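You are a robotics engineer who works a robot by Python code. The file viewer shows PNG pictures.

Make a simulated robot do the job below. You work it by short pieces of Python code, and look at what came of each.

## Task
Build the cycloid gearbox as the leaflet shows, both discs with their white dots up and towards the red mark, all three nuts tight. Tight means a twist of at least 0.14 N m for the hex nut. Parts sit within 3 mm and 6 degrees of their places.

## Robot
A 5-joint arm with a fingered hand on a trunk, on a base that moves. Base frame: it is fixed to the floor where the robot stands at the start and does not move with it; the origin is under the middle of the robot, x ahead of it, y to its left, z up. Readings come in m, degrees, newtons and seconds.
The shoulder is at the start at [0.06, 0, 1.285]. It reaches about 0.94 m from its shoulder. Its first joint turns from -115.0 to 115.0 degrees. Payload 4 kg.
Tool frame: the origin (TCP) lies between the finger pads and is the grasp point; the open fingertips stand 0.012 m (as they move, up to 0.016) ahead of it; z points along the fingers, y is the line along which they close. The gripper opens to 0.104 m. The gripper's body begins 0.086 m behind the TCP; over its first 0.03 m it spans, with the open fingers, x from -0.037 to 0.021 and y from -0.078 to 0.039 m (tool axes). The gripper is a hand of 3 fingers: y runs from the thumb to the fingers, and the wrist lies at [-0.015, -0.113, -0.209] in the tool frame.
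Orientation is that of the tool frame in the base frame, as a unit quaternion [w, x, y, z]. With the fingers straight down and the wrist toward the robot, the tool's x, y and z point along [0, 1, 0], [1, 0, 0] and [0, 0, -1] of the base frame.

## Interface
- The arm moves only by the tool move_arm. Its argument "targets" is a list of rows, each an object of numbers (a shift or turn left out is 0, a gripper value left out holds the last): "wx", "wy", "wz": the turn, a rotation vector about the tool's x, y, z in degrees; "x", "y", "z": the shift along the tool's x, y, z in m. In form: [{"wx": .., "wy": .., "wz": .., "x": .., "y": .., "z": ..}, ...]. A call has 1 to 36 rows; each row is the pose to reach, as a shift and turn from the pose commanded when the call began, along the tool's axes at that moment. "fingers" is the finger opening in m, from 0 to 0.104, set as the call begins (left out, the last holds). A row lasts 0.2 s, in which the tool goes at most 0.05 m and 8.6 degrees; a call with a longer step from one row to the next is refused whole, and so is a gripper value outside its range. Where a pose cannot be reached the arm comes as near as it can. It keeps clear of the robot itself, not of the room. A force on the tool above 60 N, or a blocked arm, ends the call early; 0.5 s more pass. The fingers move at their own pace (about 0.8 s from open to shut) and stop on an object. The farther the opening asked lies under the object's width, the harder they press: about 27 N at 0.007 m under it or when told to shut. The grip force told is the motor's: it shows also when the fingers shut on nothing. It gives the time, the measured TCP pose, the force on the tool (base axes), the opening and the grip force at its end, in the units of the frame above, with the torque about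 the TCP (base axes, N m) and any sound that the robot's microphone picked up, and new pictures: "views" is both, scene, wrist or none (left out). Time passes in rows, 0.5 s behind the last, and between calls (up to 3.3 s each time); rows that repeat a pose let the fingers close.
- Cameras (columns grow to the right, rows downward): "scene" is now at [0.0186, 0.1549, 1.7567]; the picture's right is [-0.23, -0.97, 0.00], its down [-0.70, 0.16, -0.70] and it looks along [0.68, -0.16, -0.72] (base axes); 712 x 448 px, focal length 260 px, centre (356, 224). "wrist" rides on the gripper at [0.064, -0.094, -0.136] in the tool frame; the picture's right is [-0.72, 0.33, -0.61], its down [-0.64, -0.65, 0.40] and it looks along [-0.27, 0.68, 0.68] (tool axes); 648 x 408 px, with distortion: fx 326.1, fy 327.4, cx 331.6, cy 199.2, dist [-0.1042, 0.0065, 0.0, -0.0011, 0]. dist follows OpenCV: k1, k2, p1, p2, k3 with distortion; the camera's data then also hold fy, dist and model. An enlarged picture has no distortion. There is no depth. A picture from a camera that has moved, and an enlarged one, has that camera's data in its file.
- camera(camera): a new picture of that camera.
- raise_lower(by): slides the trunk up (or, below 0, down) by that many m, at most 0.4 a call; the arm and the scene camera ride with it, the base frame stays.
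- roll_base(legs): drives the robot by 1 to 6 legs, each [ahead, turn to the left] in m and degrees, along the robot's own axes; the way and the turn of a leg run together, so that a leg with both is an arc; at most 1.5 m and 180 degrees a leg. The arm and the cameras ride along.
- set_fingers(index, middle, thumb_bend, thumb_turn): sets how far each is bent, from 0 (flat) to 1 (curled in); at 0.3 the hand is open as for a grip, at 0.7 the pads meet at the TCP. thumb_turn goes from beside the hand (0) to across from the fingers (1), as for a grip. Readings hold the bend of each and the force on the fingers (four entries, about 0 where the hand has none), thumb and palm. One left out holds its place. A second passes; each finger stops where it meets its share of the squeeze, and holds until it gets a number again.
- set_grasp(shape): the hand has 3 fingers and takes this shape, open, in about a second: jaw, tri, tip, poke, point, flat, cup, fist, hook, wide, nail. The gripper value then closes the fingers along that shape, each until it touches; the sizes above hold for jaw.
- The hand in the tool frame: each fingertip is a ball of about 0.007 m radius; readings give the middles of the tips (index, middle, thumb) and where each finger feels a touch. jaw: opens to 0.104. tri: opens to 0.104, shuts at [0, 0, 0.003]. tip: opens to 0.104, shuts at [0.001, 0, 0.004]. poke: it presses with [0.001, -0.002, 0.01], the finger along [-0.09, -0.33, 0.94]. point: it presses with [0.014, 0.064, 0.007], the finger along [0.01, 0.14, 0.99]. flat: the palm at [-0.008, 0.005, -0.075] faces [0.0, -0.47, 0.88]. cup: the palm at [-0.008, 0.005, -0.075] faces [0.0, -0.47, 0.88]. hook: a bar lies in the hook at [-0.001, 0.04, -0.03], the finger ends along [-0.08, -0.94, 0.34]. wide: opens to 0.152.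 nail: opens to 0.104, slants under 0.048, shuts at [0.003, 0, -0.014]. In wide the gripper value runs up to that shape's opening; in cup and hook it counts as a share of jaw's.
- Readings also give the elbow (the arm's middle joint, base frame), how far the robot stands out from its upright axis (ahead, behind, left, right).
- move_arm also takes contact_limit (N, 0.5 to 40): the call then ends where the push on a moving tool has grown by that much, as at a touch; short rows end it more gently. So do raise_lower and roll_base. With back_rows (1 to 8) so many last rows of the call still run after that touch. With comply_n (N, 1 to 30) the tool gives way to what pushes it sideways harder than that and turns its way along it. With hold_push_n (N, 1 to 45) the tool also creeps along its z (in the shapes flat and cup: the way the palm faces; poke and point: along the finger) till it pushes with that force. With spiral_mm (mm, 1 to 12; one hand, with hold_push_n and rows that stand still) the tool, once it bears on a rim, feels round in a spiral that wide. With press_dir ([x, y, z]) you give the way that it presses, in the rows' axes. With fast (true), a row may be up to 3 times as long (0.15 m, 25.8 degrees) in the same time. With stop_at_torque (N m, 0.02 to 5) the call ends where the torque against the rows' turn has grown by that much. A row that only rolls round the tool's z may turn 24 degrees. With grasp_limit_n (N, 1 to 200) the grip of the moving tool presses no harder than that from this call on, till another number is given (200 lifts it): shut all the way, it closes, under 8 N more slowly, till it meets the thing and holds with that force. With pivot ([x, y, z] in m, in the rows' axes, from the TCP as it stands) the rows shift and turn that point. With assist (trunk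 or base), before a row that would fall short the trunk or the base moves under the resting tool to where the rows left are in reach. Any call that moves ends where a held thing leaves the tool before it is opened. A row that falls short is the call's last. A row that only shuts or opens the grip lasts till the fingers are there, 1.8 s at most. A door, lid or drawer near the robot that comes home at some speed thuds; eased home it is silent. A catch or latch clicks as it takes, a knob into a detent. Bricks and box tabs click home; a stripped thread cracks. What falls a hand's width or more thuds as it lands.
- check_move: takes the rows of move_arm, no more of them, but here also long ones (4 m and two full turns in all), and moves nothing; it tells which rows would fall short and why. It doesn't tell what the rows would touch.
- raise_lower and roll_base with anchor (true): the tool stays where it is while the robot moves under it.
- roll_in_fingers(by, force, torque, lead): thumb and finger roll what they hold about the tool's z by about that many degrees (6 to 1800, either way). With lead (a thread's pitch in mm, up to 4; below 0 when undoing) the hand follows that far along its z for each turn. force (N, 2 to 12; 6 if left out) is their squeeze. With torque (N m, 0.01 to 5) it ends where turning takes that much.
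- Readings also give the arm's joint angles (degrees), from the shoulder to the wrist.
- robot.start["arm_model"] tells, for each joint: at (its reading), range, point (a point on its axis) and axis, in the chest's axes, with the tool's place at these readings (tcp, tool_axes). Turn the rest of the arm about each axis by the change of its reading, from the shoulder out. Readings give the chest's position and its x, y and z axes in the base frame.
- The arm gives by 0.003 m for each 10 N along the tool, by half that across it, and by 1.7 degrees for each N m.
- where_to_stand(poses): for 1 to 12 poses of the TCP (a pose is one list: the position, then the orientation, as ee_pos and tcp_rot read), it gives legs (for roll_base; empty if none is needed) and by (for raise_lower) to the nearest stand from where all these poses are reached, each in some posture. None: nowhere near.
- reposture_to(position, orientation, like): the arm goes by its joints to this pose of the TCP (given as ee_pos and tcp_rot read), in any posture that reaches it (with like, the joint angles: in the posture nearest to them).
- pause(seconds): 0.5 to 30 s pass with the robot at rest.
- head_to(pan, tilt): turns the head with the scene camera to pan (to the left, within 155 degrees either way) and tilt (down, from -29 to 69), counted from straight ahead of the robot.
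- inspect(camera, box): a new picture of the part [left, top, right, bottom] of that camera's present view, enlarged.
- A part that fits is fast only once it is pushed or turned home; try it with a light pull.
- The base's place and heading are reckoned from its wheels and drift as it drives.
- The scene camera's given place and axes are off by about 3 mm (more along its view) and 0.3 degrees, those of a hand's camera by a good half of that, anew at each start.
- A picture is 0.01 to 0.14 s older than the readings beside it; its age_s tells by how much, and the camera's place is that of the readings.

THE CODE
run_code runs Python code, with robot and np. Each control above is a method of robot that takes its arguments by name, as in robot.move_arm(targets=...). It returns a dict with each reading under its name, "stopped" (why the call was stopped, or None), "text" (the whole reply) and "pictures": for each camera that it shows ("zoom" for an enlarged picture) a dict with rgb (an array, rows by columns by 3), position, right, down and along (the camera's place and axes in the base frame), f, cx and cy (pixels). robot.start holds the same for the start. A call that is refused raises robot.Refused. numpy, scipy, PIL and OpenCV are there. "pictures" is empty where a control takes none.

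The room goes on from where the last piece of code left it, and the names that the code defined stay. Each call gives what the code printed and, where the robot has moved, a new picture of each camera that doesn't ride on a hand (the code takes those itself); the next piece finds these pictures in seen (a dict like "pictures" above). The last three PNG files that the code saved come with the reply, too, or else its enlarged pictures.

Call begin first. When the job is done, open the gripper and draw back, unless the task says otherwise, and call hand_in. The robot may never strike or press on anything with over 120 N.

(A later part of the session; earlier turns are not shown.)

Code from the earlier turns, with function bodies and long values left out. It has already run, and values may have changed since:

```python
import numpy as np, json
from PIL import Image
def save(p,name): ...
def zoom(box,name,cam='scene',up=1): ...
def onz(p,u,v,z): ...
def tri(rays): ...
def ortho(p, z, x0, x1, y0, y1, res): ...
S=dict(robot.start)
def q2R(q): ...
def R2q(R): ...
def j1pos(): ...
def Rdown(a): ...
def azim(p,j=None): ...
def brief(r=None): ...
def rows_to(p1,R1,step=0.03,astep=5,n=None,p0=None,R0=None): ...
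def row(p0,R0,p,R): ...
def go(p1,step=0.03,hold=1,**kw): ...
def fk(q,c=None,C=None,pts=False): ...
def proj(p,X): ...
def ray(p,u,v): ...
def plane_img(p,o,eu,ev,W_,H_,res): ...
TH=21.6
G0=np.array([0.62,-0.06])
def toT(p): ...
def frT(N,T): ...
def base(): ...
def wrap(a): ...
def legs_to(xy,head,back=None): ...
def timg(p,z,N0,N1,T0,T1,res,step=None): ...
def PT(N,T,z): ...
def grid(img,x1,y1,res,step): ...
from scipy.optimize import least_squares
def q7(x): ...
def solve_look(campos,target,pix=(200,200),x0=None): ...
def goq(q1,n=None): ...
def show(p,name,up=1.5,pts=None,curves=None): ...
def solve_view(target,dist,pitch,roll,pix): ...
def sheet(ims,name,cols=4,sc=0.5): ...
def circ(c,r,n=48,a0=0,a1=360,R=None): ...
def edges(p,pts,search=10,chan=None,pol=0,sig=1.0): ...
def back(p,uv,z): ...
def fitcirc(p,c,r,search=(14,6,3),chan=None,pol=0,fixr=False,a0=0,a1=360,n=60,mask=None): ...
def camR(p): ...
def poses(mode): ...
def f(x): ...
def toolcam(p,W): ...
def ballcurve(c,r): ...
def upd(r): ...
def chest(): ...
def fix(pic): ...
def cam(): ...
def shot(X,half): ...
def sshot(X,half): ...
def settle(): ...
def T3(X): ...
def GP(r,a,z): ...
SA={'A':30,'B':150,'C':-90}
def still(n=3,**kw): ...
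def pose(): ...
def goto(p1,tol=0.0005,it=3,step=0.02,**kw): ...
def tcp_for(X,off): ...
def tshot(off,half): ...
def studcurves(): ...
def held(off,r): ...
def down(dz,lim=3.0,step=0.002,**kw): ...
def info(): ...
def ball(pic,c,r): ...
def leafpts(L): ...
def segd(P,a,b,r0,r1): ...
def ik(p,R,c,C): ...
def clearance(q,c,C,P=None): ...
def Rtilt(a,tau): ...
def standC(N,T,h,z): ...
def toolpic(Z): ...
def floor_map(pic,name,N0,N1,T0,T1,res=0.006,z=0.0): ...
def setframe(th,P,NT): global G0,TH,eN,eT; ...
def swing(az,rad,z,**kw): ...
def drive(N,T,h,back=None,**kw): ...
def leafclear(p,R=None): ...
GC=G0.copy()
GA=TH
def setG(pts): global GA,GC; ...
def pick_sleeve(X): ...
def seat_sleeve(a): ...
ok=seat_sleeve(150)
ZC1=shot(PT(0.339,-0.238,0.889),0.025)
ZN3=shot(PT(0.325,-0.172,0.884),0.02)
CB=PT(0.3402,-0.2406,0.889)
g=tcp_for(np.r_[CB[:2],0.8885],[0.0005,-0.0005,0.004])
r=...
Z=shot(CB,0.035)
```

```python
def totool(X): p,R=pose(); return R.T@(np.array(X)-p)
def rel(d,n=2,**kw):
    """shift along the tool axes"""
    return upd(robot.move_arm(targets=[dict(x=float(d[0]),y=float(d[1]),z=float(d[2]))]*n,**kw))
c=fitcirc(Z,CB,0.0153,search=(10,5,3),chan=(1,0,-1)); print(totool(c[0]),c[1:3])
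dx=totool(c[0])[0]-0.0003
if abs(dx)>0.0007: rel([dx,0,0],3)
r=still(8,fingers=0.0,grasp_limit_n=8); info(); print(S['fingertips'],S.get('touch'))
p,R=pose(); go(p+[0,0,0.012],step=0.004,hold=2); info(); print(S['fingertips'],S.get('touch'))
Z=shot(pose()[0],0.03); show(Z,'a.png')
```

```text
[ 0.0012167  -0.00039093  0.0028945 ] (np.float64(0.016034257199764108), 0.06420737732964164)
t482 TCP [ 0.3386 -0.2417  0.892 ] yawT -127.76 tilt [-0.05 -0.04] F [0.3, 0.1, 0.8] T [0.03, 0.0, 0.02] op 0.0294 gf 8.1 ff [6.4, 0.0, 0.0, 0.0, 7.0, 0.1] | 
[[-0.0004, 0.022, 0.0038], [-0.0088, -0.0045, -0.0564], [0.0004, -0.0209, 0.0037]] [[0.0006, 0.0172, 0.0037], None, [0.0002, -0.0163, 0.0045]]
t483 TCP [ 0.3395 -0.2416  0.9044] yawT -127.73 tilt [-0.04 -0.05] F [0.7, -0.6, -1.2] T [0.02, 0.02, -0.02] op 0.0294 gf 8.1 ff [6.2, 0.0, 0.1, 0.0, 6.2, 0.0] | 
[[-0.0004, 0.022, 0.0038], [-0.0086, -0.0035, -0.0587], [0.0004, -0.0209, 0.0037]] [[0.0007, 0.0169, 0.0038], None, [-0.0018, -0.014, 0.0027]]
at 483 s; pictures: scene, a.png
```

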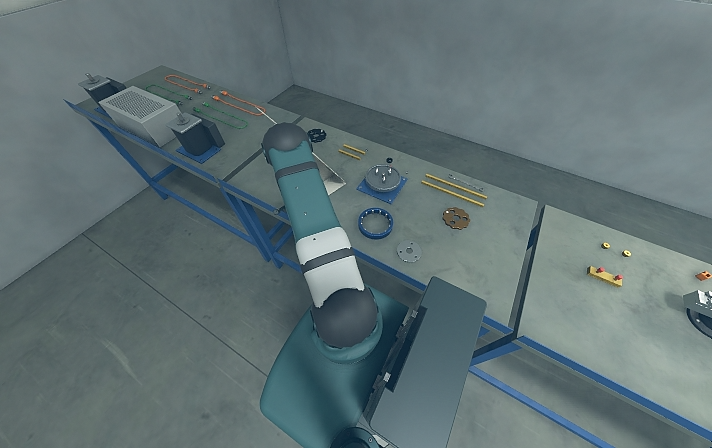

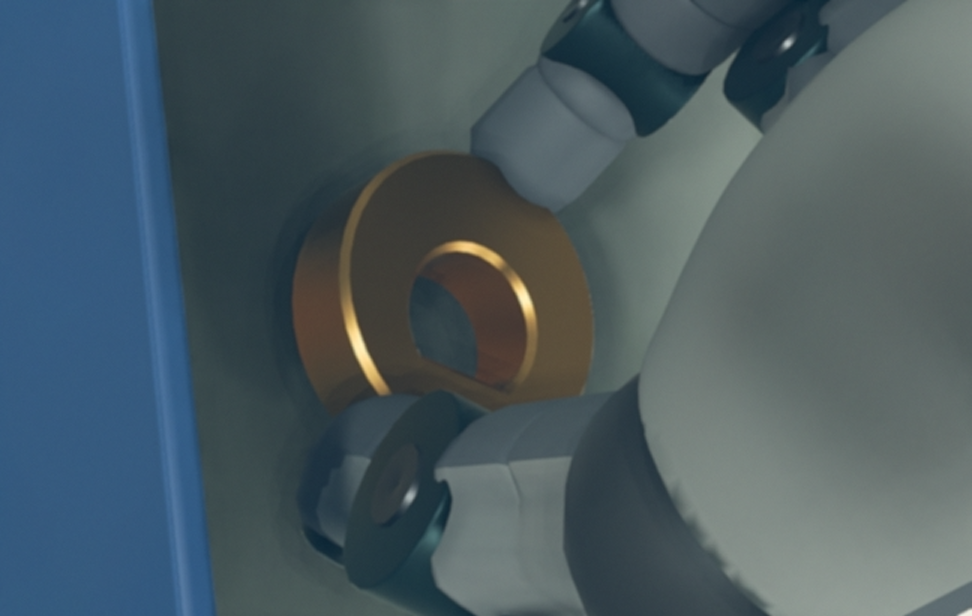

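```python
p,R=pose(); go(p+[0,0,0.06]); go(PT(0.29,-0.09,0.96)); goto(PT(0.29,-0.09,0.902)); r=down(0.014,lim=1.5,step=0.001); info()
still(4,fingers=0.042); p,R=pose(); go(p+[0,0,0.02],step=0.006); go(PT(0.28,-0.06,0.96),hold=3); settle()
ZC1=shot(PT(0.29,-0.09,0.889),0.025)
Image.fromarray(timg(ZC1,0.889,0.266,0.314,-0.118,-0.062,0.00006,0.004)).save('b.png')
go(PT(0.32,-0.16,0.95),hold=3,fingers=0.026); settle()
ZN3=shot(PT(0.325,-0.172,0.884),0.02); show(ZN3,'a.png')
Image.fromarray(timg(ZN3,0.8865,0.31,0.34,-0.19,-0.156,0.00004,0.002)).save('c.png')
```

```text
t490 TCP [ 0.2906 -0.0907  0.8925] yawT -142.45 tilt [ 0.16 -0.04] F [-1.1, 0.1, 0.6] T [0.01, -0.02, -0.01] op 0.0294 gf 8.0 ff [6.1, 0.1, 0.0, 0.0, 6.4, 0.0] | stopped in row 12: touch
at 497 s; pictures: scene, b.png, a.png, c.png
```

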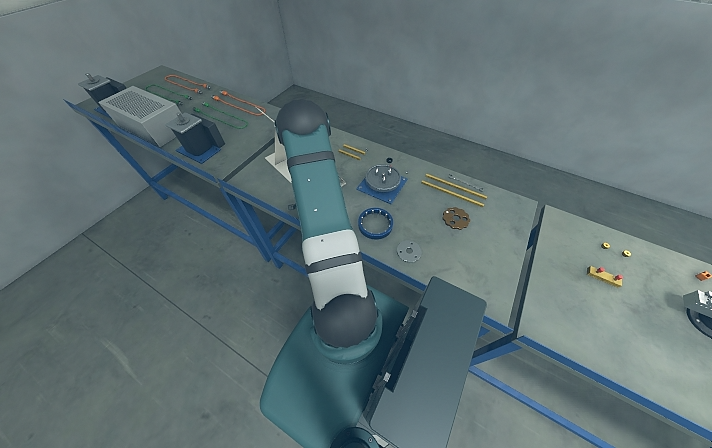

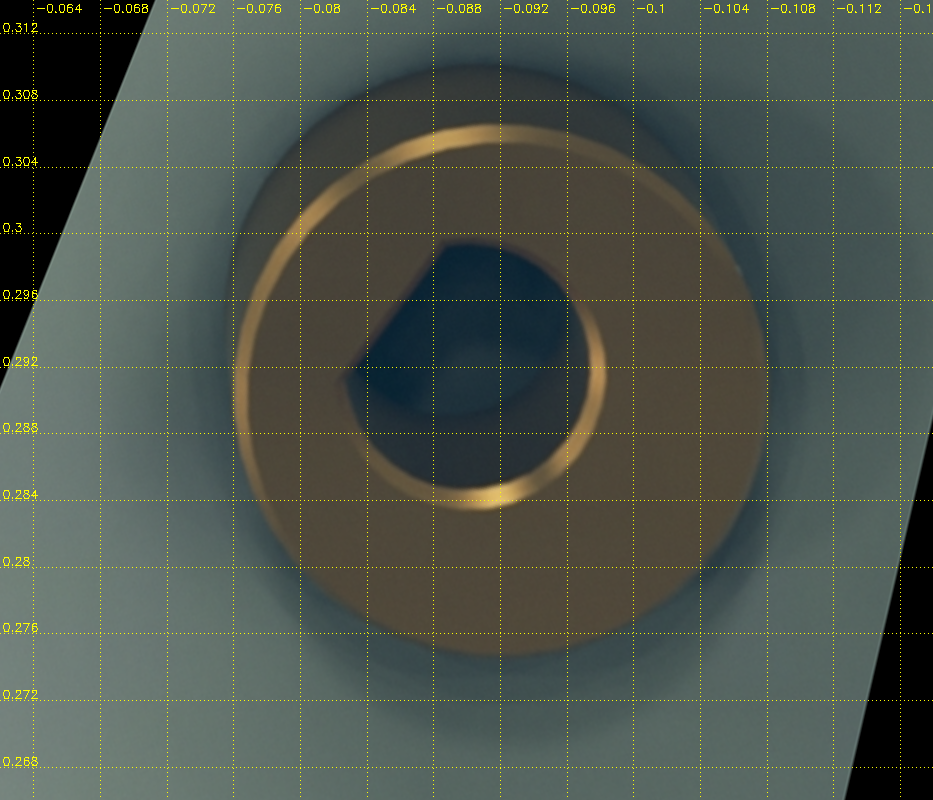

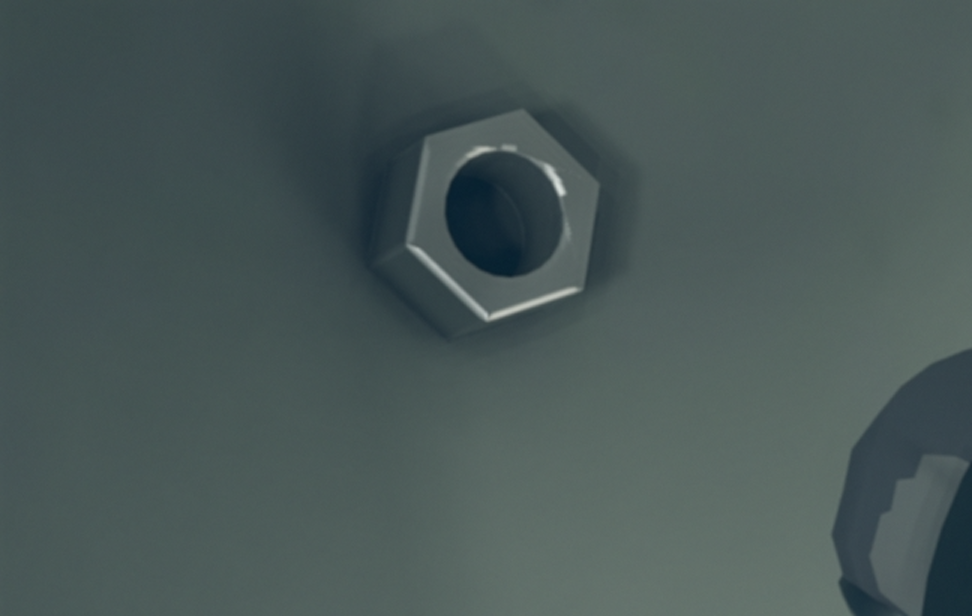

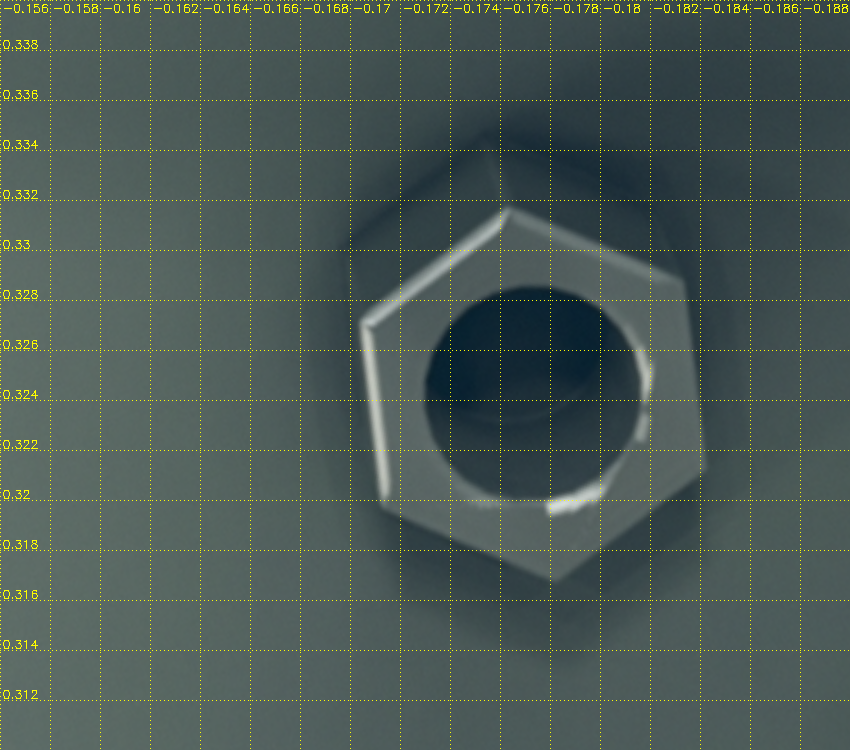

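```python
N3=PT(0.3243,-0.1773,0.8865)
upd(robot.set_grasp(shape='nail')); still(4,fingers=0.024); print(S['fingertips'],S['opening'])
mid=(np.array(S['fingertips'][0])+np.array(S['fingertips'][2]))/2
g=tcp_for(np.r_[N3[:2],0.895],mid)
goto(g+[0,0,0.04]); r=down(0.038,lim=3,step=0.004); info()
goto(g,it=2); info()
r=down(0.012,lim=2.5,step=0.001); info(); print(S['fingertips'],S.get('touch'))
Z=shot(N3,0.025); show(Z,'a.png',curves=[circ(N3,0.00435)]); print(totool(N3))
```

```text
[[0.0016, 0.0189, -0.0139], [-0.009, -0.004, -0.047], [0.0021, -0.0202, -0.0153]] 0.0247
t505 TCP [ 0.3226 -0.1744  0.8818] yawT -133.32 tilt [-0.02  0.2 ] F [-0.1, 0.1, -0.5] T [0.03, 0.04, 0.0] op 0.0247 gf 0.0 ff [0.0, 0.1, 0.0, 0.0, 0.0, 0.0] | 
t508 TCP [ 0.3217 -0.1769  0.8809] yawT -132.97 tilt [-0.26  0.19] F [-0.1, 0.0, 0.7] T [0.0, -0.02, 0.03] op 0.0247 gf 0.0 ff [0.0, 0.0, 0.0, 0.0, 0.0, 0.0] | 
t510 TCP [ 0.3214 -0.1772  0.8728] yawT -133.01 tilt [-0.25  0.23] F [-0.1, 0.2, 2.3] T [-0.05, -0.02, -0.01] op 0.0243 gf 0.0 ff [1.9, 0.0, 0.1, 0.0, 0.0, 0.0] | stopped in row 11: touch
[[0.0016, 0.0189, -0.0139], [-0.009, -0.004, -0.047], [0.0021, -0.0202, -0.0153]] [[0.0062, 0.0148, -0.0075], None, None]
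[ 0.00211045 -0.00185548 -0.01376033]
at 510 s; pictures: scene, a.png
```

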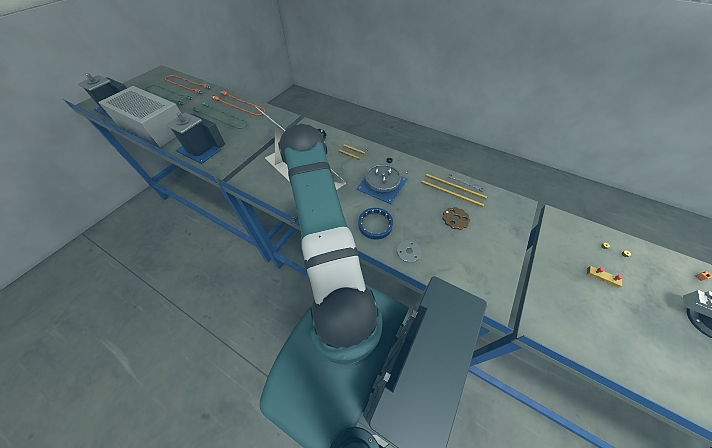

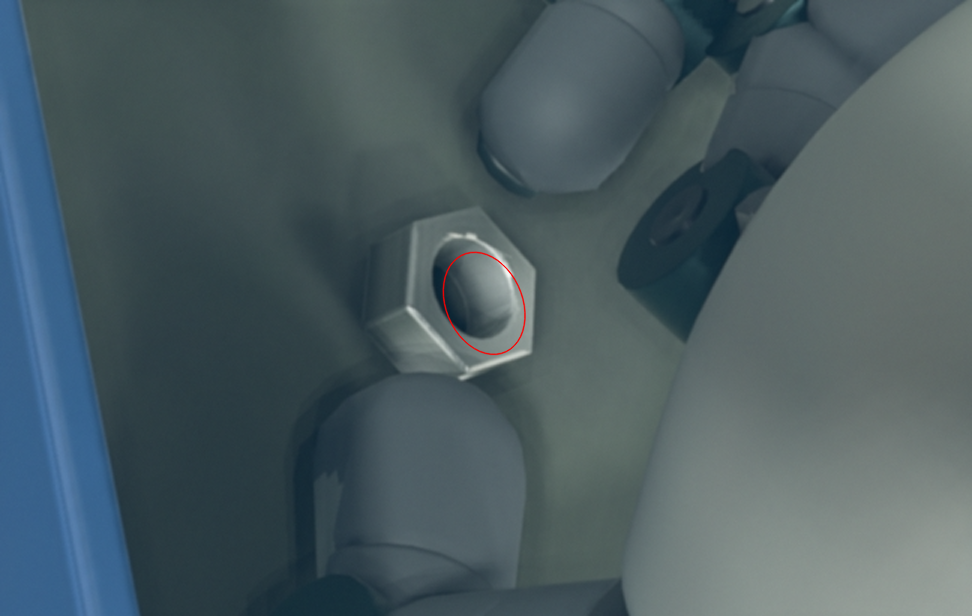

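```python
t=totool(onz(Z,476/1.5,286/1.5,0.8865)); print(t)
rel([t[0]-0.0025,0,-0.001],3)
r=upd(robot.move_arm(targets=[dict(x=0.0)]*4,hold_push_n=3)); info()
r=upd(robot.move_arm(targets=[dict(x=0.0)]*8,fingers=0.0,grasp_limit_n=5,hold_push_n=3)); info(); print(S['fingertips'],S.get('touch'))
r=upd(robot.move_arm(targets=[dict(z=-0.004*k) for k in (1,2,4,6,6)])); info(); print(S['fingertips'],S.get('touch'))
p,R=pose(); Z=shot(p+R@[0.002,0,-0.012],0.02); show(Z,'a.png')
```

```text
[ 0.00350177 -0.00108926 -0.01376323]
t512 TCP [ 0.3211 -0.1776  0.873 ] yawT -133.01 tilt [-0.27  0.41] F [-1.3, -1.0, 4.0] T [-0.07, 0.03, -0.04] op 0.0246 gf 0.1 ff [3.4, 0.1, 0.0, 0.0, 0.0, 0.1] | 
t514 TCP [ 0.3226 -0.1763  0.8727] yawT -133.00 tilt [-0.25  0.23] F [0.9, -0.8, 3.5] T [0.01, -0.01, 0.0] op 0.0093 gf 4.5 ff [5.6, 0.1, 0.0, 0.0, 4.1, 0.0] | 
[[0.0029, 0.0107, -0.0143], [-0.0089, -0.0028, -0.0562], [0.0019, -0.0144, -0.0147]] [[0.0034, 0.0093, -0.0107], None, [0.002, -0.0083, -0.0129]]
t515 TCP [ 0.3207 -0.1758  0.8954] yawT -133.02 tilt [-0.33  0.19] F [0.0, 0.8, 0.8] T [0.0, -0.02, 0.02] op 0.0087 gf 4.9 ff [4.4, 0.1, 0.0, 0.0, 4.4, 0.0] | 
[[0.0037, 0.0093, -0.0145], [-0.0089, -0.0021, -0.0573], [0.0029, -0.0132, -0.0154]] [[0.0033, 0.0047, -0.0108], None, [0.0021, -0.0089, -0.0108]]
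at 515 s; pictures: scene, a.png
```

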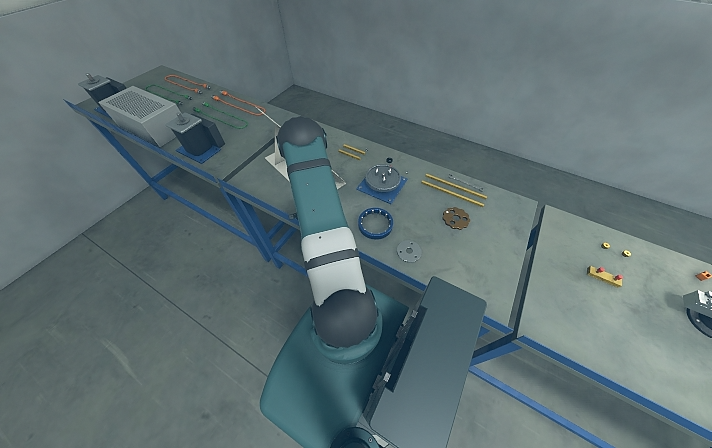

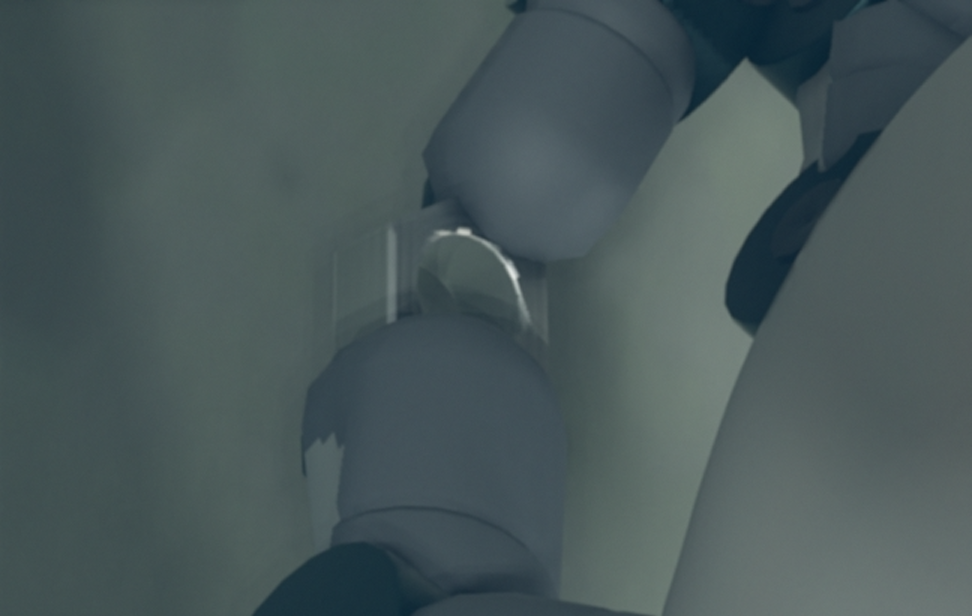

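```python
p,R=pose(); go(p+[0,0,0.09]); go(PT(0.3,0.0,0.98)); go(PT(0.14,0.2,0.97)); go(PT(0.02,0.19,0.93)); goto(PT(0.02,0.19,0.882)); info()
r=down(0.013,lim=1.5,step=0.001); info()
still(5,fingers=0.026); p,R=pose(); go(p+[0,0,0.02],step=0.006); go(p+[0,0,0.07],hold=2); info()
Z=shot(PT(0.02,0.19,0.884),0.025); show(Z,'a.png')
```

```text
t523 TCP [0.0201 0.1899 0.8816] yawT -176.91 tilt [-0.01  0.18] F [-0.4, 0.3, 0.6] T [0.0, 0.01, 0.02] op 0.0079 gf 4.9 ff [3.6, 0.0, 0.0, 0.0, 3.9, 0.0] | 
t526 TCP [0.0197 0.1903 0.8763] yawT -176.98 tilt [-0.    0.11] F [0.5, -0.2, 1.0] T [-0.02, 0.01, -0.01] op 0.0075 gf 4.9 ff [4.1, 0.0, 0.1, 0.0, 4.8, 0.1] | stopped in row 8: touch
t530 TCP [0.0185 0.1899 0.9467] yawT -176.80 tilt [-0.03 -0.13] F [0.1, -0.3, 0.9] T [0.0, -0.01, -0.03] op 0.0254 gf 0.1 ff [0.0, 0.0, 0.0, 0.0, 0.1, 0.1] |
at 530 s; pictures: scene, a.png
```

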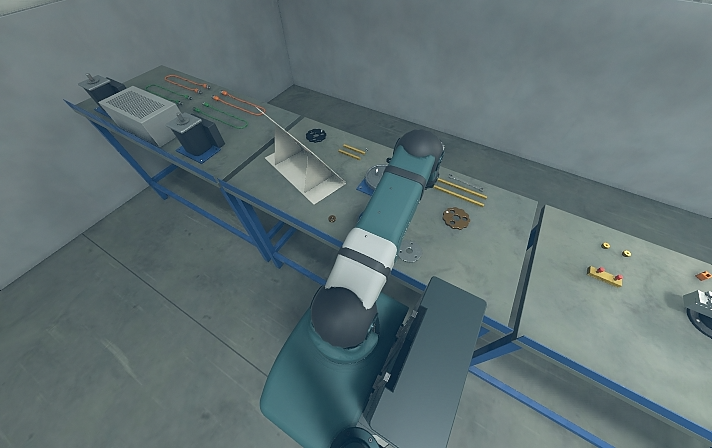

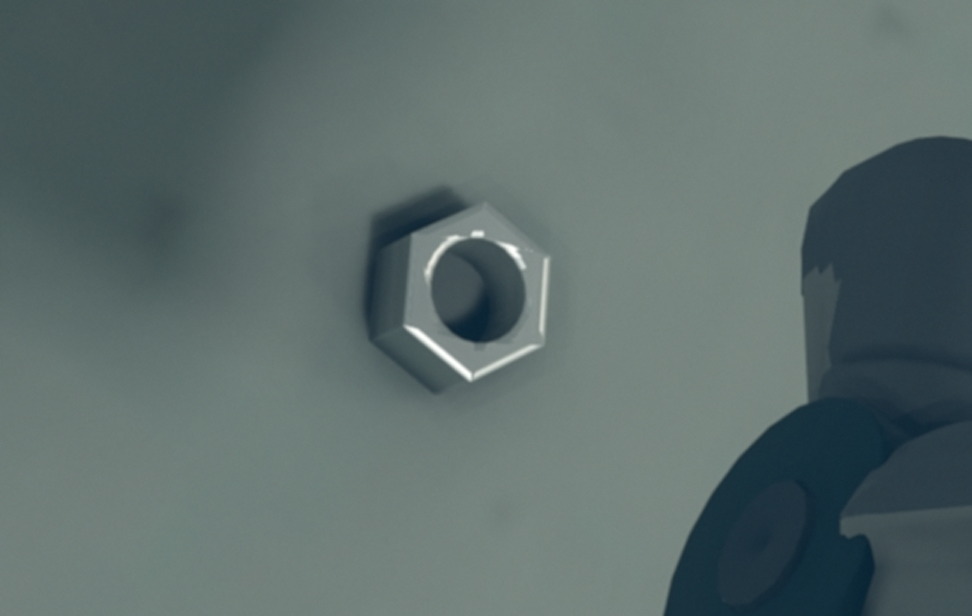

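```python
def stand_for(X,yaw,h,N=None,T=None,dist=None):
    """base position (table frame) such that the tool at X has table yaw 'yaw'"""
    x=toT(X); a=np.radians(yaw); er=np.array([np.cos(a),np.sin(a)]); et=np.array([-er[1],er[0]]); hh=np.radians(h)
    b0=x-0.0151*et-0.06*np.array([np.cos(hh),np.sin(hh)])
    r_=dist if dist is not None else ((b0[0]-N)/er[0] if N is not None else (b0[1]-T)/er[1])
    return b0-r_*er,r_
upd(robot.set_grasp(shape='tip'))
go(PT(0.1,0.19,1.12),fingers=0.05); swing(0,0.5,1.15)
CB=PT(0.2906,-0.092,0.889)
b,r_=stand_for(CB,144.3,90,N=0.69); print(b,r_,toT(base()[0]),base()[1]-TH)
h=wrap(base()[1]-TH)
r=upd(robot.roll_base(legs=[[0,90],[0,float(-h)]])); print(toT(base()[0]),base()[1]-TH)
drive(b[0],b[1],90,back=True)
r=upd(robot.head_to(pan=70,tilt=55)); PS=r['pictures']['scene']
Zs=sshot(PT(0.15,-0.05,0.9),0.25)
Image.fromarray(timg(Zs,0.888,-0.2,0.42,-0.42,0.3,0.0007,0.05)).save('b.png')
```

```text
[ 0.69       -0.42040387] 0.4809708789482201 [0.69493579 0.30133047] -89.39959793763657
[0.69323126 0.30242343] 95.39340436503915
legs [[0.0, -5.65], [-0.723, 0.0], [0.0, 0.256]] -> base [ 0.6853 -0.2827] 88.07 stopped in leg 2: the robot was blocked (the scanner: something stands in the base's way); the commanded pose is now the measured one
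at 557 s; pictures: scene, b.png
```

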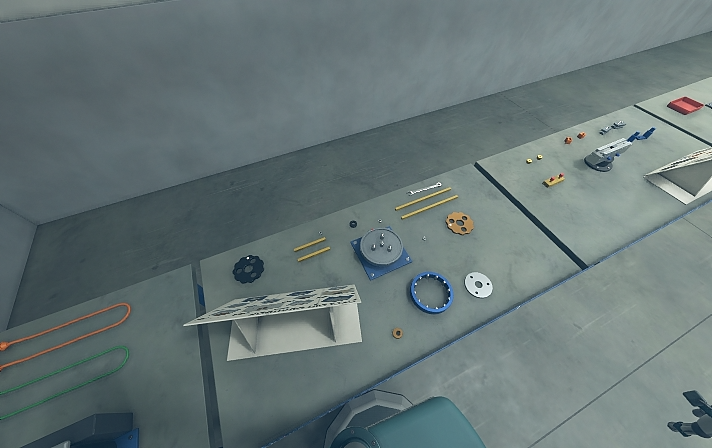

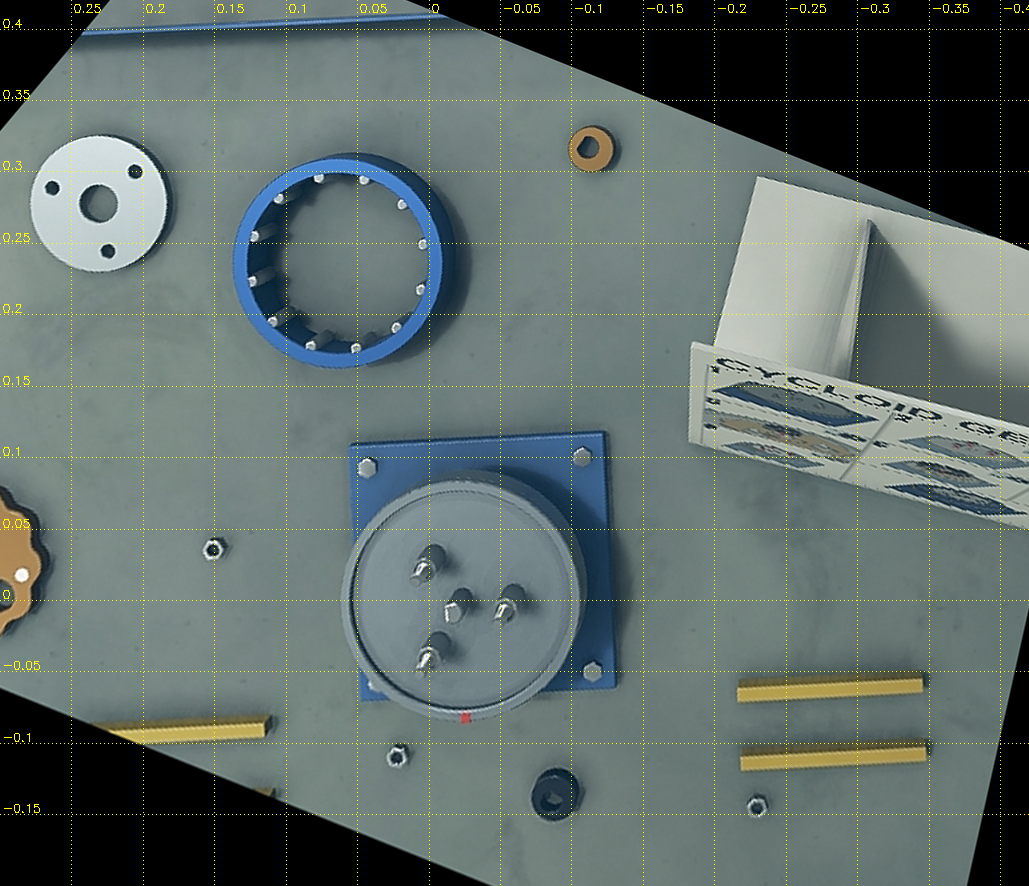

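```python
def platefit(pic,NT,z=0.888):
    """NT: dict corner sign (sN,sT) -> measured table coords of plate bolts"""
    A=np.array([[0.075*k[0],0.075*k[1]] for k in NT]); B=np.array([frT(*v) for v in NT.values()])
    a=A-A.mean(0); b=B-B.mean(0); th=np.degrees(np.arctan2((a[:,0]*b[:,1]-a[:,1]*b[:,0]).sum(),(a*b).sum())); print('dth',wrap(th-TH))
    setframe(th,B.mean(0),A.mean(0))
    global GC,GA
    GC=G0.copy();GA=TH
px=lambda u,v:(0.42-v*0.0007,0.3-u*0.0007)
platefit(Zs,{(1,1):px(368,466),(1,-1):px(583,455),(-1,-1):px(593,670)})
print(toT(base()[0]),base()[1]-TH, S['wrist_force'])
r=upd(robot.head_to(pan=130,tilt=69)); show(r['pictures']['scene'],'a.png')
Image.fromarray(timg(r['pictures']['scene'],0.0,0.0,1.1,-1.2,0.4,0.0016,0.1)).save('b.png')
```

```text
dth 2.7991942535718692
[ 0.64987244 -0.27825635] 85.27267608518457 [0.2, 0.8, -0.4]
at 558 s; pictures: scene, a.png, b.png
```

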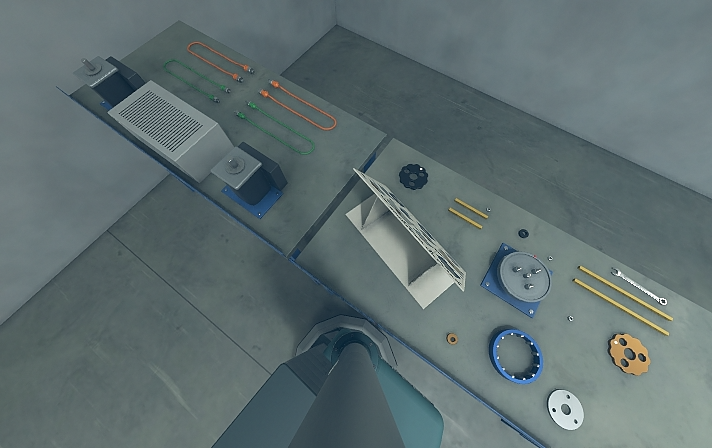

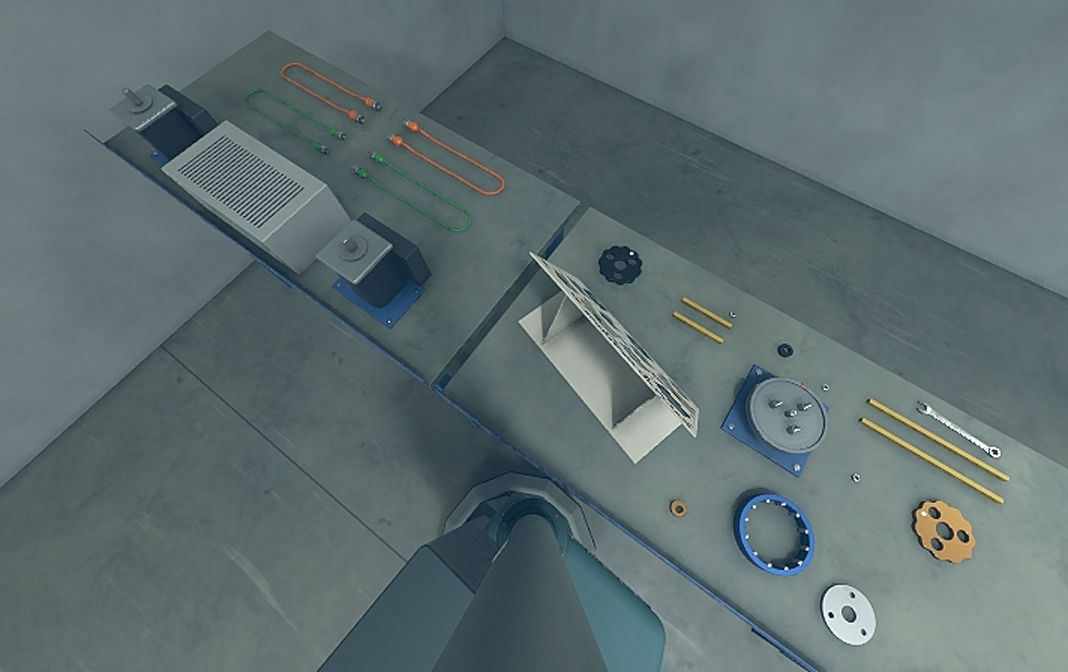

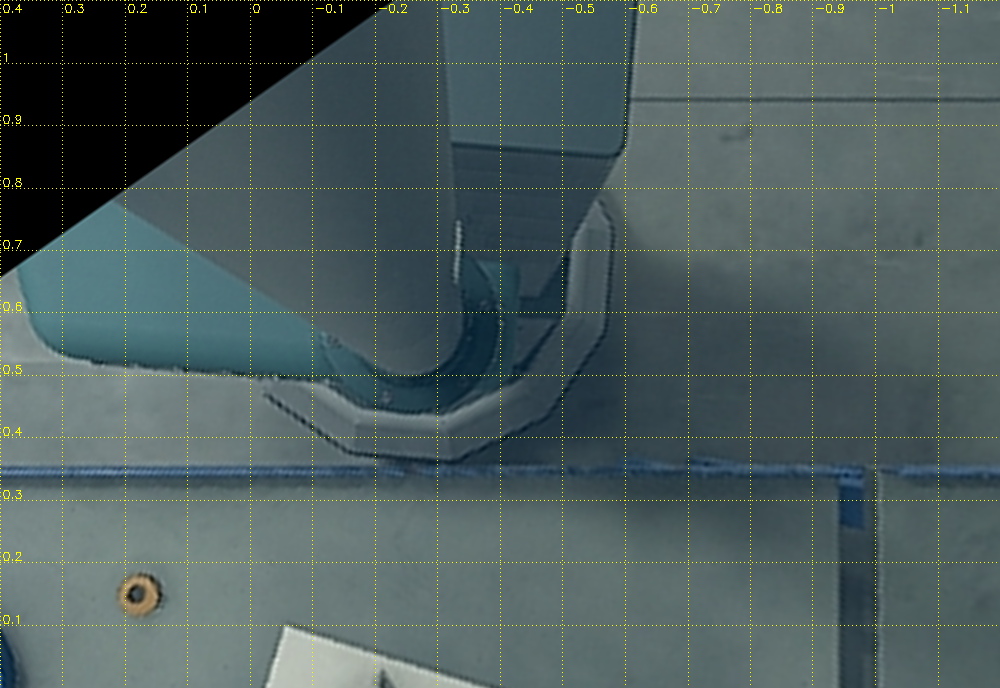

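```python
def baseT(): b,h=base(); return toT(b),wrap(h-TH)
def setbase(NT,h):
    global GC,GA
    b,hh=base(); setframe(hh-h,b,NT); GC=G0.copy(); GA=TH
def legs(L,**kw):
    x,h=baseT(); x=x.copy()
    for d,t in L:
        if abs(t)<1e-6: x+=d*np.array([np.cos(np.radians(h)),np.sin(np.radians(h))])
        else:
            R_=d/np.radians(t); x+=R_*np.array([np.sin(np.radians(h+t))-np.sin(np.radians(h)),-np.cos(np.radians(h+t))+np.cos(np.radians(h))]); h+=t
    r=upd(robot.roll_base(legs=[[float(a),float(b)] for a,b in L],**kw)); o=baseT()
    if not r['stopped']: setbase(x,h)
    print('legs',np.round(L,3).tolist(),'odo',o[0].round(4),round(o[1],2),'cmd',x.round(4),round(wrap(h),2),r['stopped']); return r
def drive(N,T,h,back=None,**kw):
    L=legs_to(frT(N,T),TH+h,back); L=[l for l in L if abs(l[0])>1e-4 or abs(l[1])>0.05]
    return legs(L,**kw)
legs([[0.15,0],[0,-15],[0.17,0]])
b,r_=stand_for(PT(0.2906,-0.092,0.889),144.3,90,N=0.72)
drive(b[0],b[1],90,back=True)
r=upd(robot.head_to(pan=70,tilt=55)); PS=r['pictures']['scene']
Zs=sshot(PT(0.15,-0.05,0.9),0.25)
Image.fromarray(timg(Zs,0.888,-0.2,0.42,-0.42,0.3,0.0007,0.05)).save('b.png')
```

```text
legs [[0.15, 0.0], [0.0, -15.0], [0.17, 0.0]] odo [0.7203 0.0293] 69.99 cmd [0.7196 0.0313] 70.27 None
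legs [[0.0, 19.774], [-0.473, 0.0]] odo [ 0.7174 -0.4377] 90.03 cmd [ 0.72  -0.442] 90.05 None
at 567 s; pictures: scene, b.png
```

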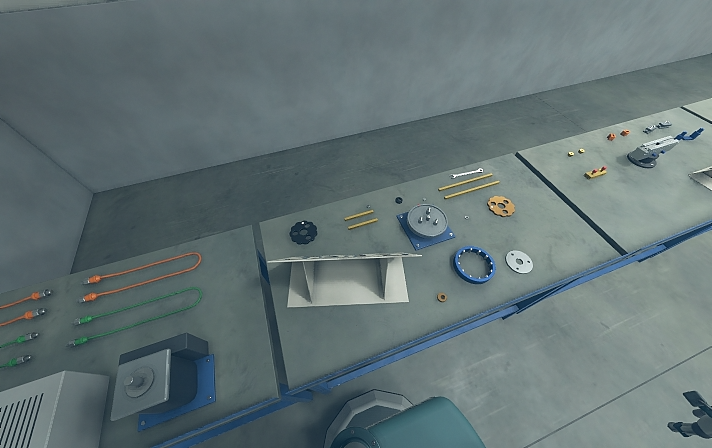

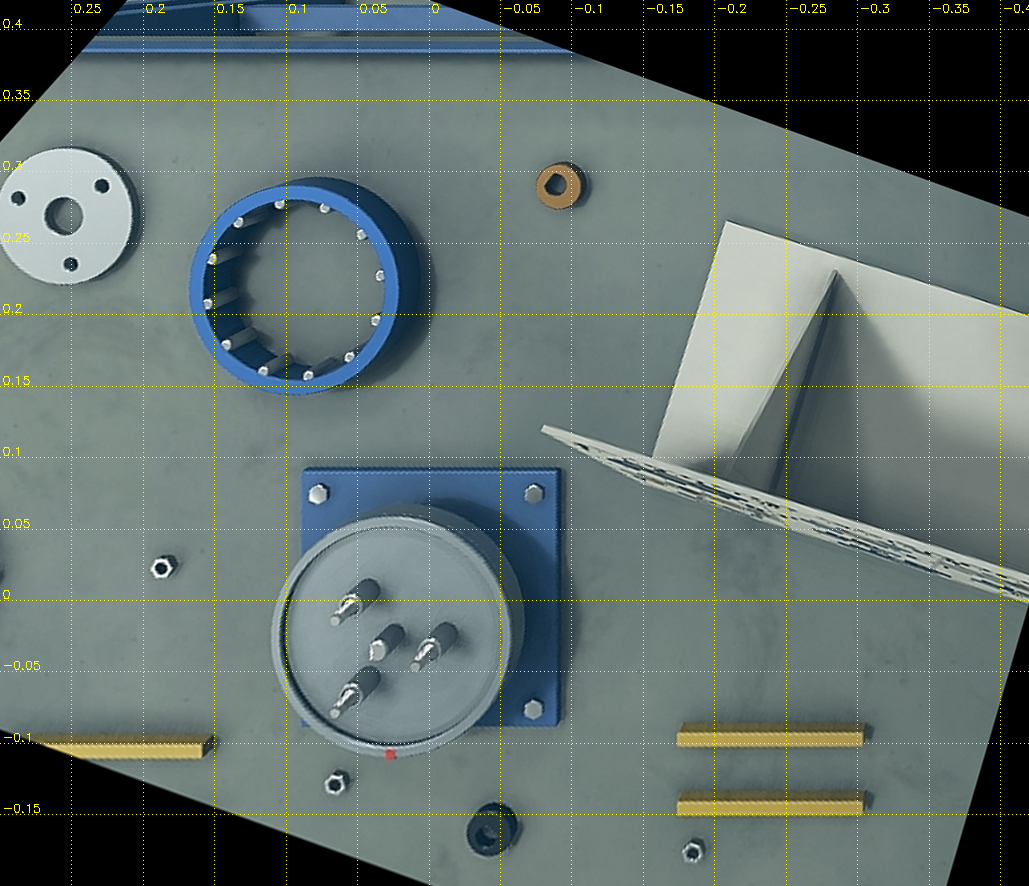

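```python
CB=PT(0.2906,-0.092,0.889)
for z in (1.15,1.0,0.892): print(leafclear(np.r_[CB[:2],z]))
swing(50,0.5,1.1); go(PT(0.285,-0.075,0.96),hold=3); settle(); info()
def Dcurve(c,ang,r=0.00735,fl=0.00535):
    a0=np.degrees(np.arccos(fl/r)); P=circ(c,r,40,ang+a0,ang+360-a0); return np.vstack([P,P[:1]])
def fitD(Z,c,ang,r=0.00735,fl=0.00535,search=(10,5,3),chan=None,mask=None):
    c=np.array(c,float)
    for se in search:
        a0=np.degrees(np.arccos(fl/r)); arc=circ(c,r,50,ang+a0+6,ang+360-a0-6)
        n=np.array([np.cos(np.radians(ang)),np.sin(np.radians(ang)),0]); t=np.array([-n[1],n[0],0]); ln=c+fl*n+np.linspace(-0.004,0.004,25)[:,None]*t
        u1,w1=edges(Z,arc,se,chan); u2,w2=edges(Z,ln,se,chan); A=back(Z,u1,c[2])[:,:2]; B=back(Z,u2,c[2])[:,:2]
        def f(x):
            n=np.array([np.cos(x[2]),np.sin(x[2])]); return np.r_[np.linalg.norm(A-x[:2],axis=1)-r,(B-x[:2])@n-fl-x[3],x[3]*0.3]*1000
        s=least_squares(f,[c[0],c[1],np.radians(ang),0],loss='cauchy',f_scale=0.15,x_scale=[1e-3,1e-3,.1,1e-3]); c[:2]=s.x[:2]; ang=np.degrees(s.x[2])
    return c,ang,float(np.median(np.abs(s.fun))),s.x[3]
ZC1=shot(CB,0.025)
Image.fromarray(timg(ZC1,0.889,0.266,0.314,-0.118,-0.062,0.00006,0.004)).save('b.png')
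co=fitcirc(ZC1,CB,0.016,search=(25,10,4),chan=(1,0,-1)); print(T3(co[0]),co[1:3])
a=TH+54.3; d=fitD(ZC1,co[0]+0.0025*np.array([np.cos(np.radians(a)),np.sin(np.radians(a)),0]),a,chan=(1,0,-1)); print(T3(d[0]),wrap(d[1]-TH),d[2:], 'yaw at cam',wrap(azim(co[0])-TH))
show(ZC1,'a.png',curves=[circ(co[0],co[1]),Dcurve(d[0],d[1])])
```

```text
('thumb', np.float64(0.113), [-54.0, 22.0, 0.0, 121.0, 0.0, 0.0, 0.0])
('cam', np.float64(0.084), [-54.0, 44.0, 0.0, 119.0, 0.0, -19.0, 0.0])
('cam', np.float64(0.121), [-54.0, 61.0, 0.0, 110.0, 0.0, -29.0, 0.0])
t574 TCP [ 0.2843 -0.0749  0.9584] yawT 143.11 tilt [ 0.09 -0.09] F [-0.3, 0.2, -0.8] T [0.02, 0.0, 0.03] op 0.0505 gf 0.3 ff [0.0, 0.0, 0.0, 0.1, 0.0, 0.0] | stops so far: 1
[ 0.2899 -0.0894  0.889 ] (np.float64(0.01543604645033461), 0.011544368171925723)
[ 0.2914 -0.0881  0.889 ] 53.208239000116805 (0.051396391624866644, np.float64(0.0003450114844252708)) yaw at cam 144.13527225722356
at 574 s; pictures: scene, b.png, a.png
```

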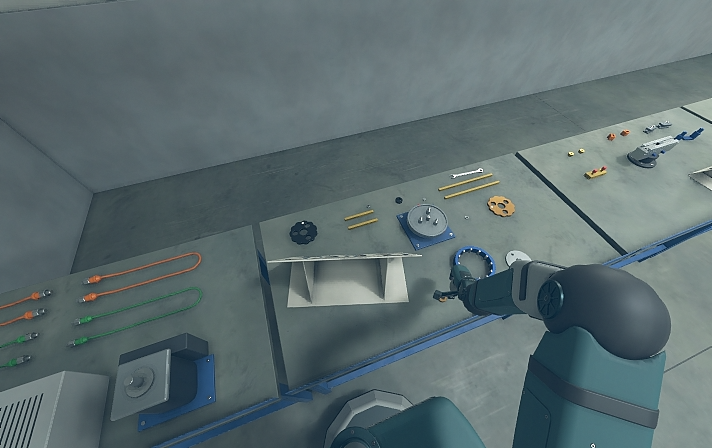

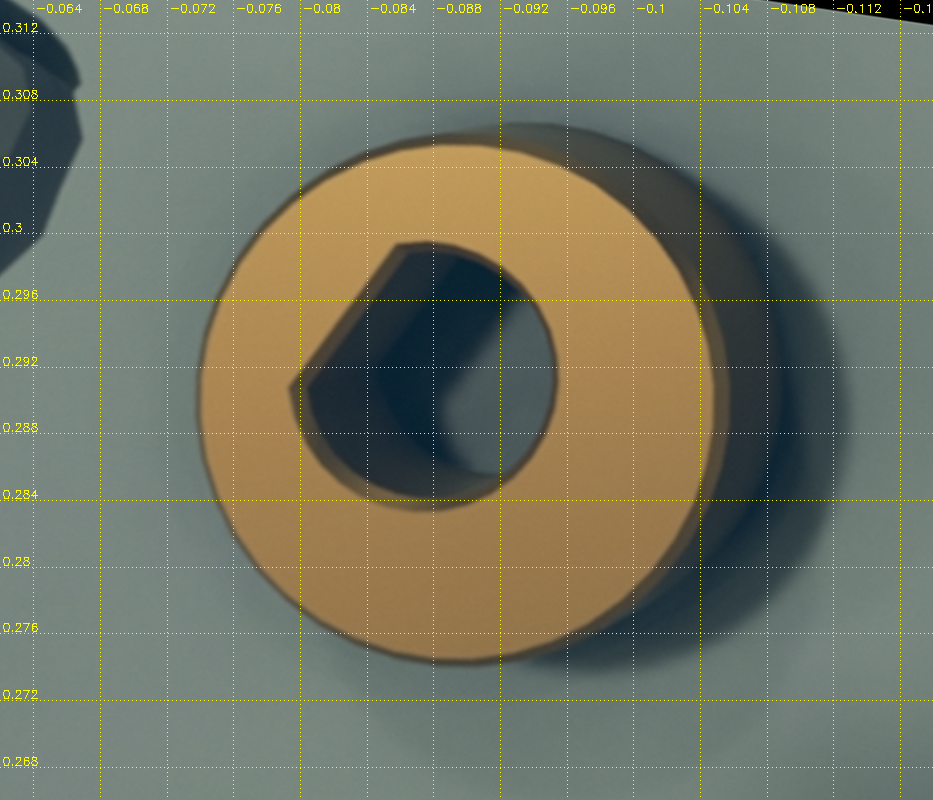

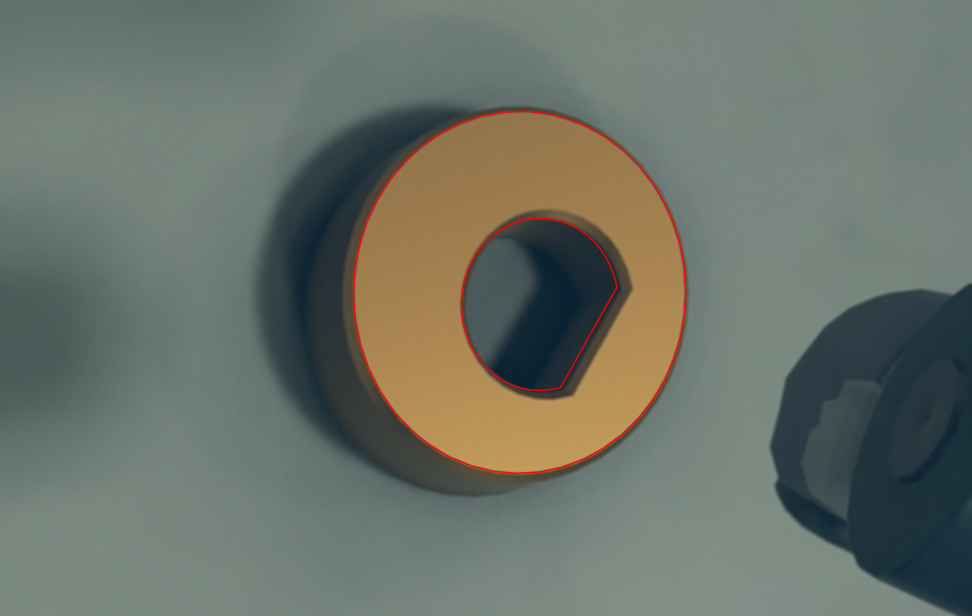

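```python
def grip_flat(X,opening,force=8,ztop=None,xoff=0.0003,r_top=0.0154,chan=(1,0,-1)):
    g=tcp_for(np.r_[X[:2],0.8885],[xoff,-0.0003,0.004])
    goto(g+[0,0,0.04],fingers=opening,it=1)
    r=down(0.032,lim=3,step=0.004); info()
    if r['stopped']: return False
    goto(g+[0,0,0.005],it=1); settle()
    Z=shot(X,0.03); c=fitcirc(Z,X,r_top,search=(12,5,3),chan=chan); t=totool(c[0]); print('in tool',t.round(4),c[1:3])
    if np.hypot(t[0]-xoff,t[1]+0.0003)>0.0006 and np.hypot(t[0],t[1])<0.004: rel([t[0]-xoff,t[1]+0.0003,0],3)
    r=down(0.008,lim=1.5,step=0.001); info(); return True
if grip_flat(co[0],0.042):
    r=still(8,fingers=0.0,grasp_limit_n=9); info(); print(S['fingertips'],S.get('touch')); zg=pose()[0][2]
    p,R=pose(); go(p+[0,0,0.012],step=0.004,hold=0); go(p+[0,0,0.05],hold=2); info()
    Zt=tshot([0,0,0.004],0.025); show(Zt,'a.png')
    zt=0.889-zg
    c=fitcirc(Zt,[0,0,zt],0.0154,search=(14,5,3),chan=(1,0,-1)); print(c[:3])
    d=fitD(Zt,c[0]+[0,-0.0025,0],-90,r=0.008,fl=0.006,chan=(1,0,-1)); print(d)
    show(Zt,'a.png',curves=[circ(c[0],c[1]),Dcurve(d[0],d[1],0.008,0.006)])
```

```text
t578 TCP [ 0.2886 -0.0904  0.8997] yawT 144.16 tilt [ 0.06 -0.11] F [0.3, 0.7, -0.1] T [0.02, -0.01, 0.04] op 0.0423 gf 0.1 ff [0.0, 0.1, 0.1, 0.0, 0.1, 0.0] | stops so far: 1
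in tool [-0.0002 -0.0004  0.0089] (np.float64(0.015388701361501219), 0.06524973020436385)
t582 TCP [ 0.2892 -0.0901  0.8922] yawT 144.00 tilt [0.12 0.27] F [0.4, -0.5, 1.3] T [-0.01, -0.01, 0.0] op 0.043 gf 0.1 ff [0.0, 0.0, 0.1, 0.1, 0.9, 0.0] | stops so far: 1
stopped in row 8: touch
t584 TCP [ 0.2898 -0.0901  0.8923] yawT 144.06 tilt [0.09 0.38] F [-0.3, 0.2, 0.4] T [-0.03, 0.02, 0.01] op 0.0271 gf 8.7 ff [9.3, 0.0, 0.0, 0.0, 8.5, 0.1] | stops so far: 1
[[0.0007, 0.0208, 0.0042], [-0.0097, -0.0037, -0.0574], [-0.0001, -0.0211, 0.0032]] [[0.0011, 0.0157, 0.0055], None, [-0.0008, -0.0159, 0.0036]]
t587 TCP [ 0.2908 -0.0908  0.9432] yawT 144.14 tilt [ 0.02 -0.11] F [-0.2, -0.4, -0.3] T [0.02, -0.01, 0.01] op 0.0249 gf 8.8 ff [8.3, 0.0, 0.0, 0.0, 8.3, 0.1] | stops so far: 1
(array([ 0.00046819, -0.00043046, -0.0032788 ]), np.float64(0.015392407896234816), 0.036174447990103276)
(array([-0.00019807, -0.00324054, -0.0032788 ]), np.float64(-92.40061322032648), 0.08495528764366436, np.float64(-0.00023858854427897332))
at 587 s; pictures: scene, a.png
```

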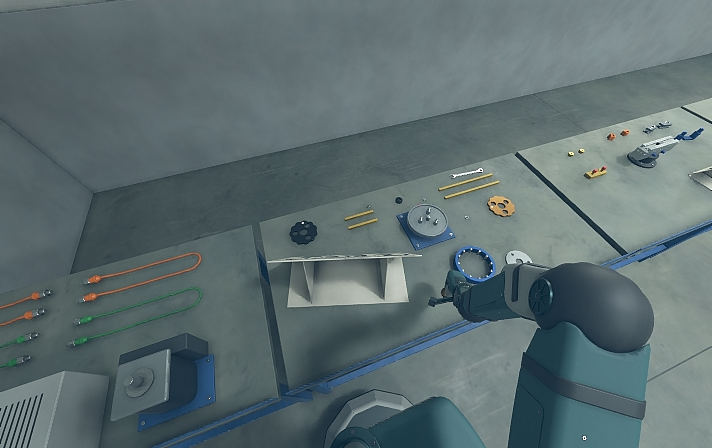

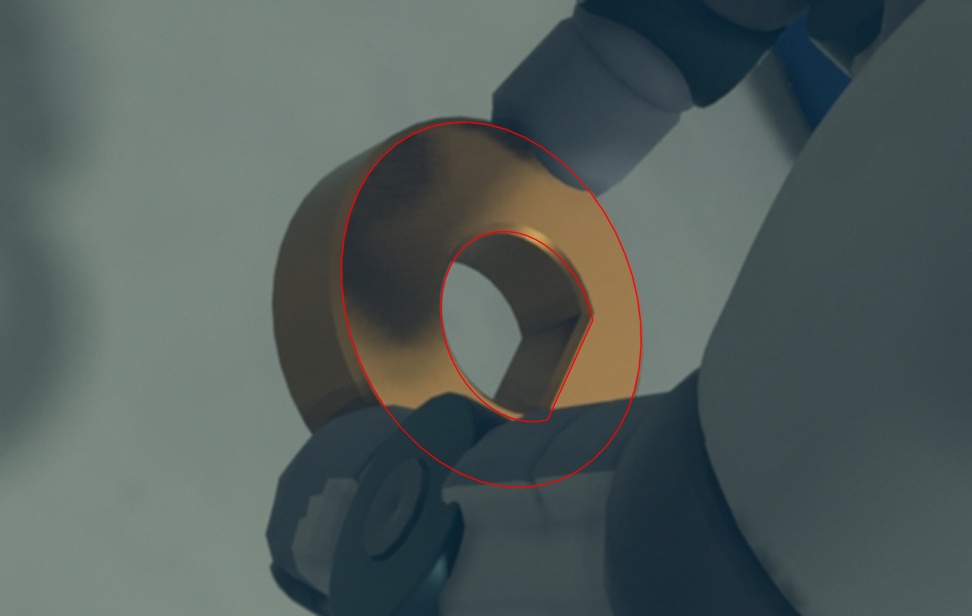

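```python
p,R=pose(); go(p+[0,0,0.09])
b,r_=stand_for(PT(0,0,0.95),181.8,90,N=baseT()[0][0]); print(b,r_)
legs([[b[1]-baseT()[0][1],0]])
print(leafclear(PT(0,0.04,1.02)),leafclear(PT(0,0,0.943)))
go(PT(0.0,0.045,1.02),hold=3); settle(); info()
Z=shot(PT(0,0,0.955),0.045); show(Z,'a.png',up=2,curves=[circ(GP(0.034,a,0.966),0.003) for a in SA.values()])
```

```text
[ 0.72005156 -0.02226401] 0.7208815768477678
legs [[0.42, 0.0]] odo [ 0.7175 -0.0207] 90.28 cmd [ 0.7197 -0.0223] 90.05 None
('cam', np.float64(0.182), [-89.0, 63.0, 0.0, 70.0, 0.0, 11.0, 0.0]) ('cam', np.float64(0.122), [-92.0, 73.0, 0.0, 64.0, 0.0, 7.0, 0.0])
t595 TCP [0.0021 0.045  1.0197] yawT 178.29 tilt [-0.07  0.07] F [0.4, -0.1, -0.4] T [0.03, -0.02, 0.0] op 0.0249 gf 9.0 ff [8.6, 0.1, 0.0, 0.0, 8.6, 0.1] | stops so far: 1
at 595 s; pictures: scene, a.png
```

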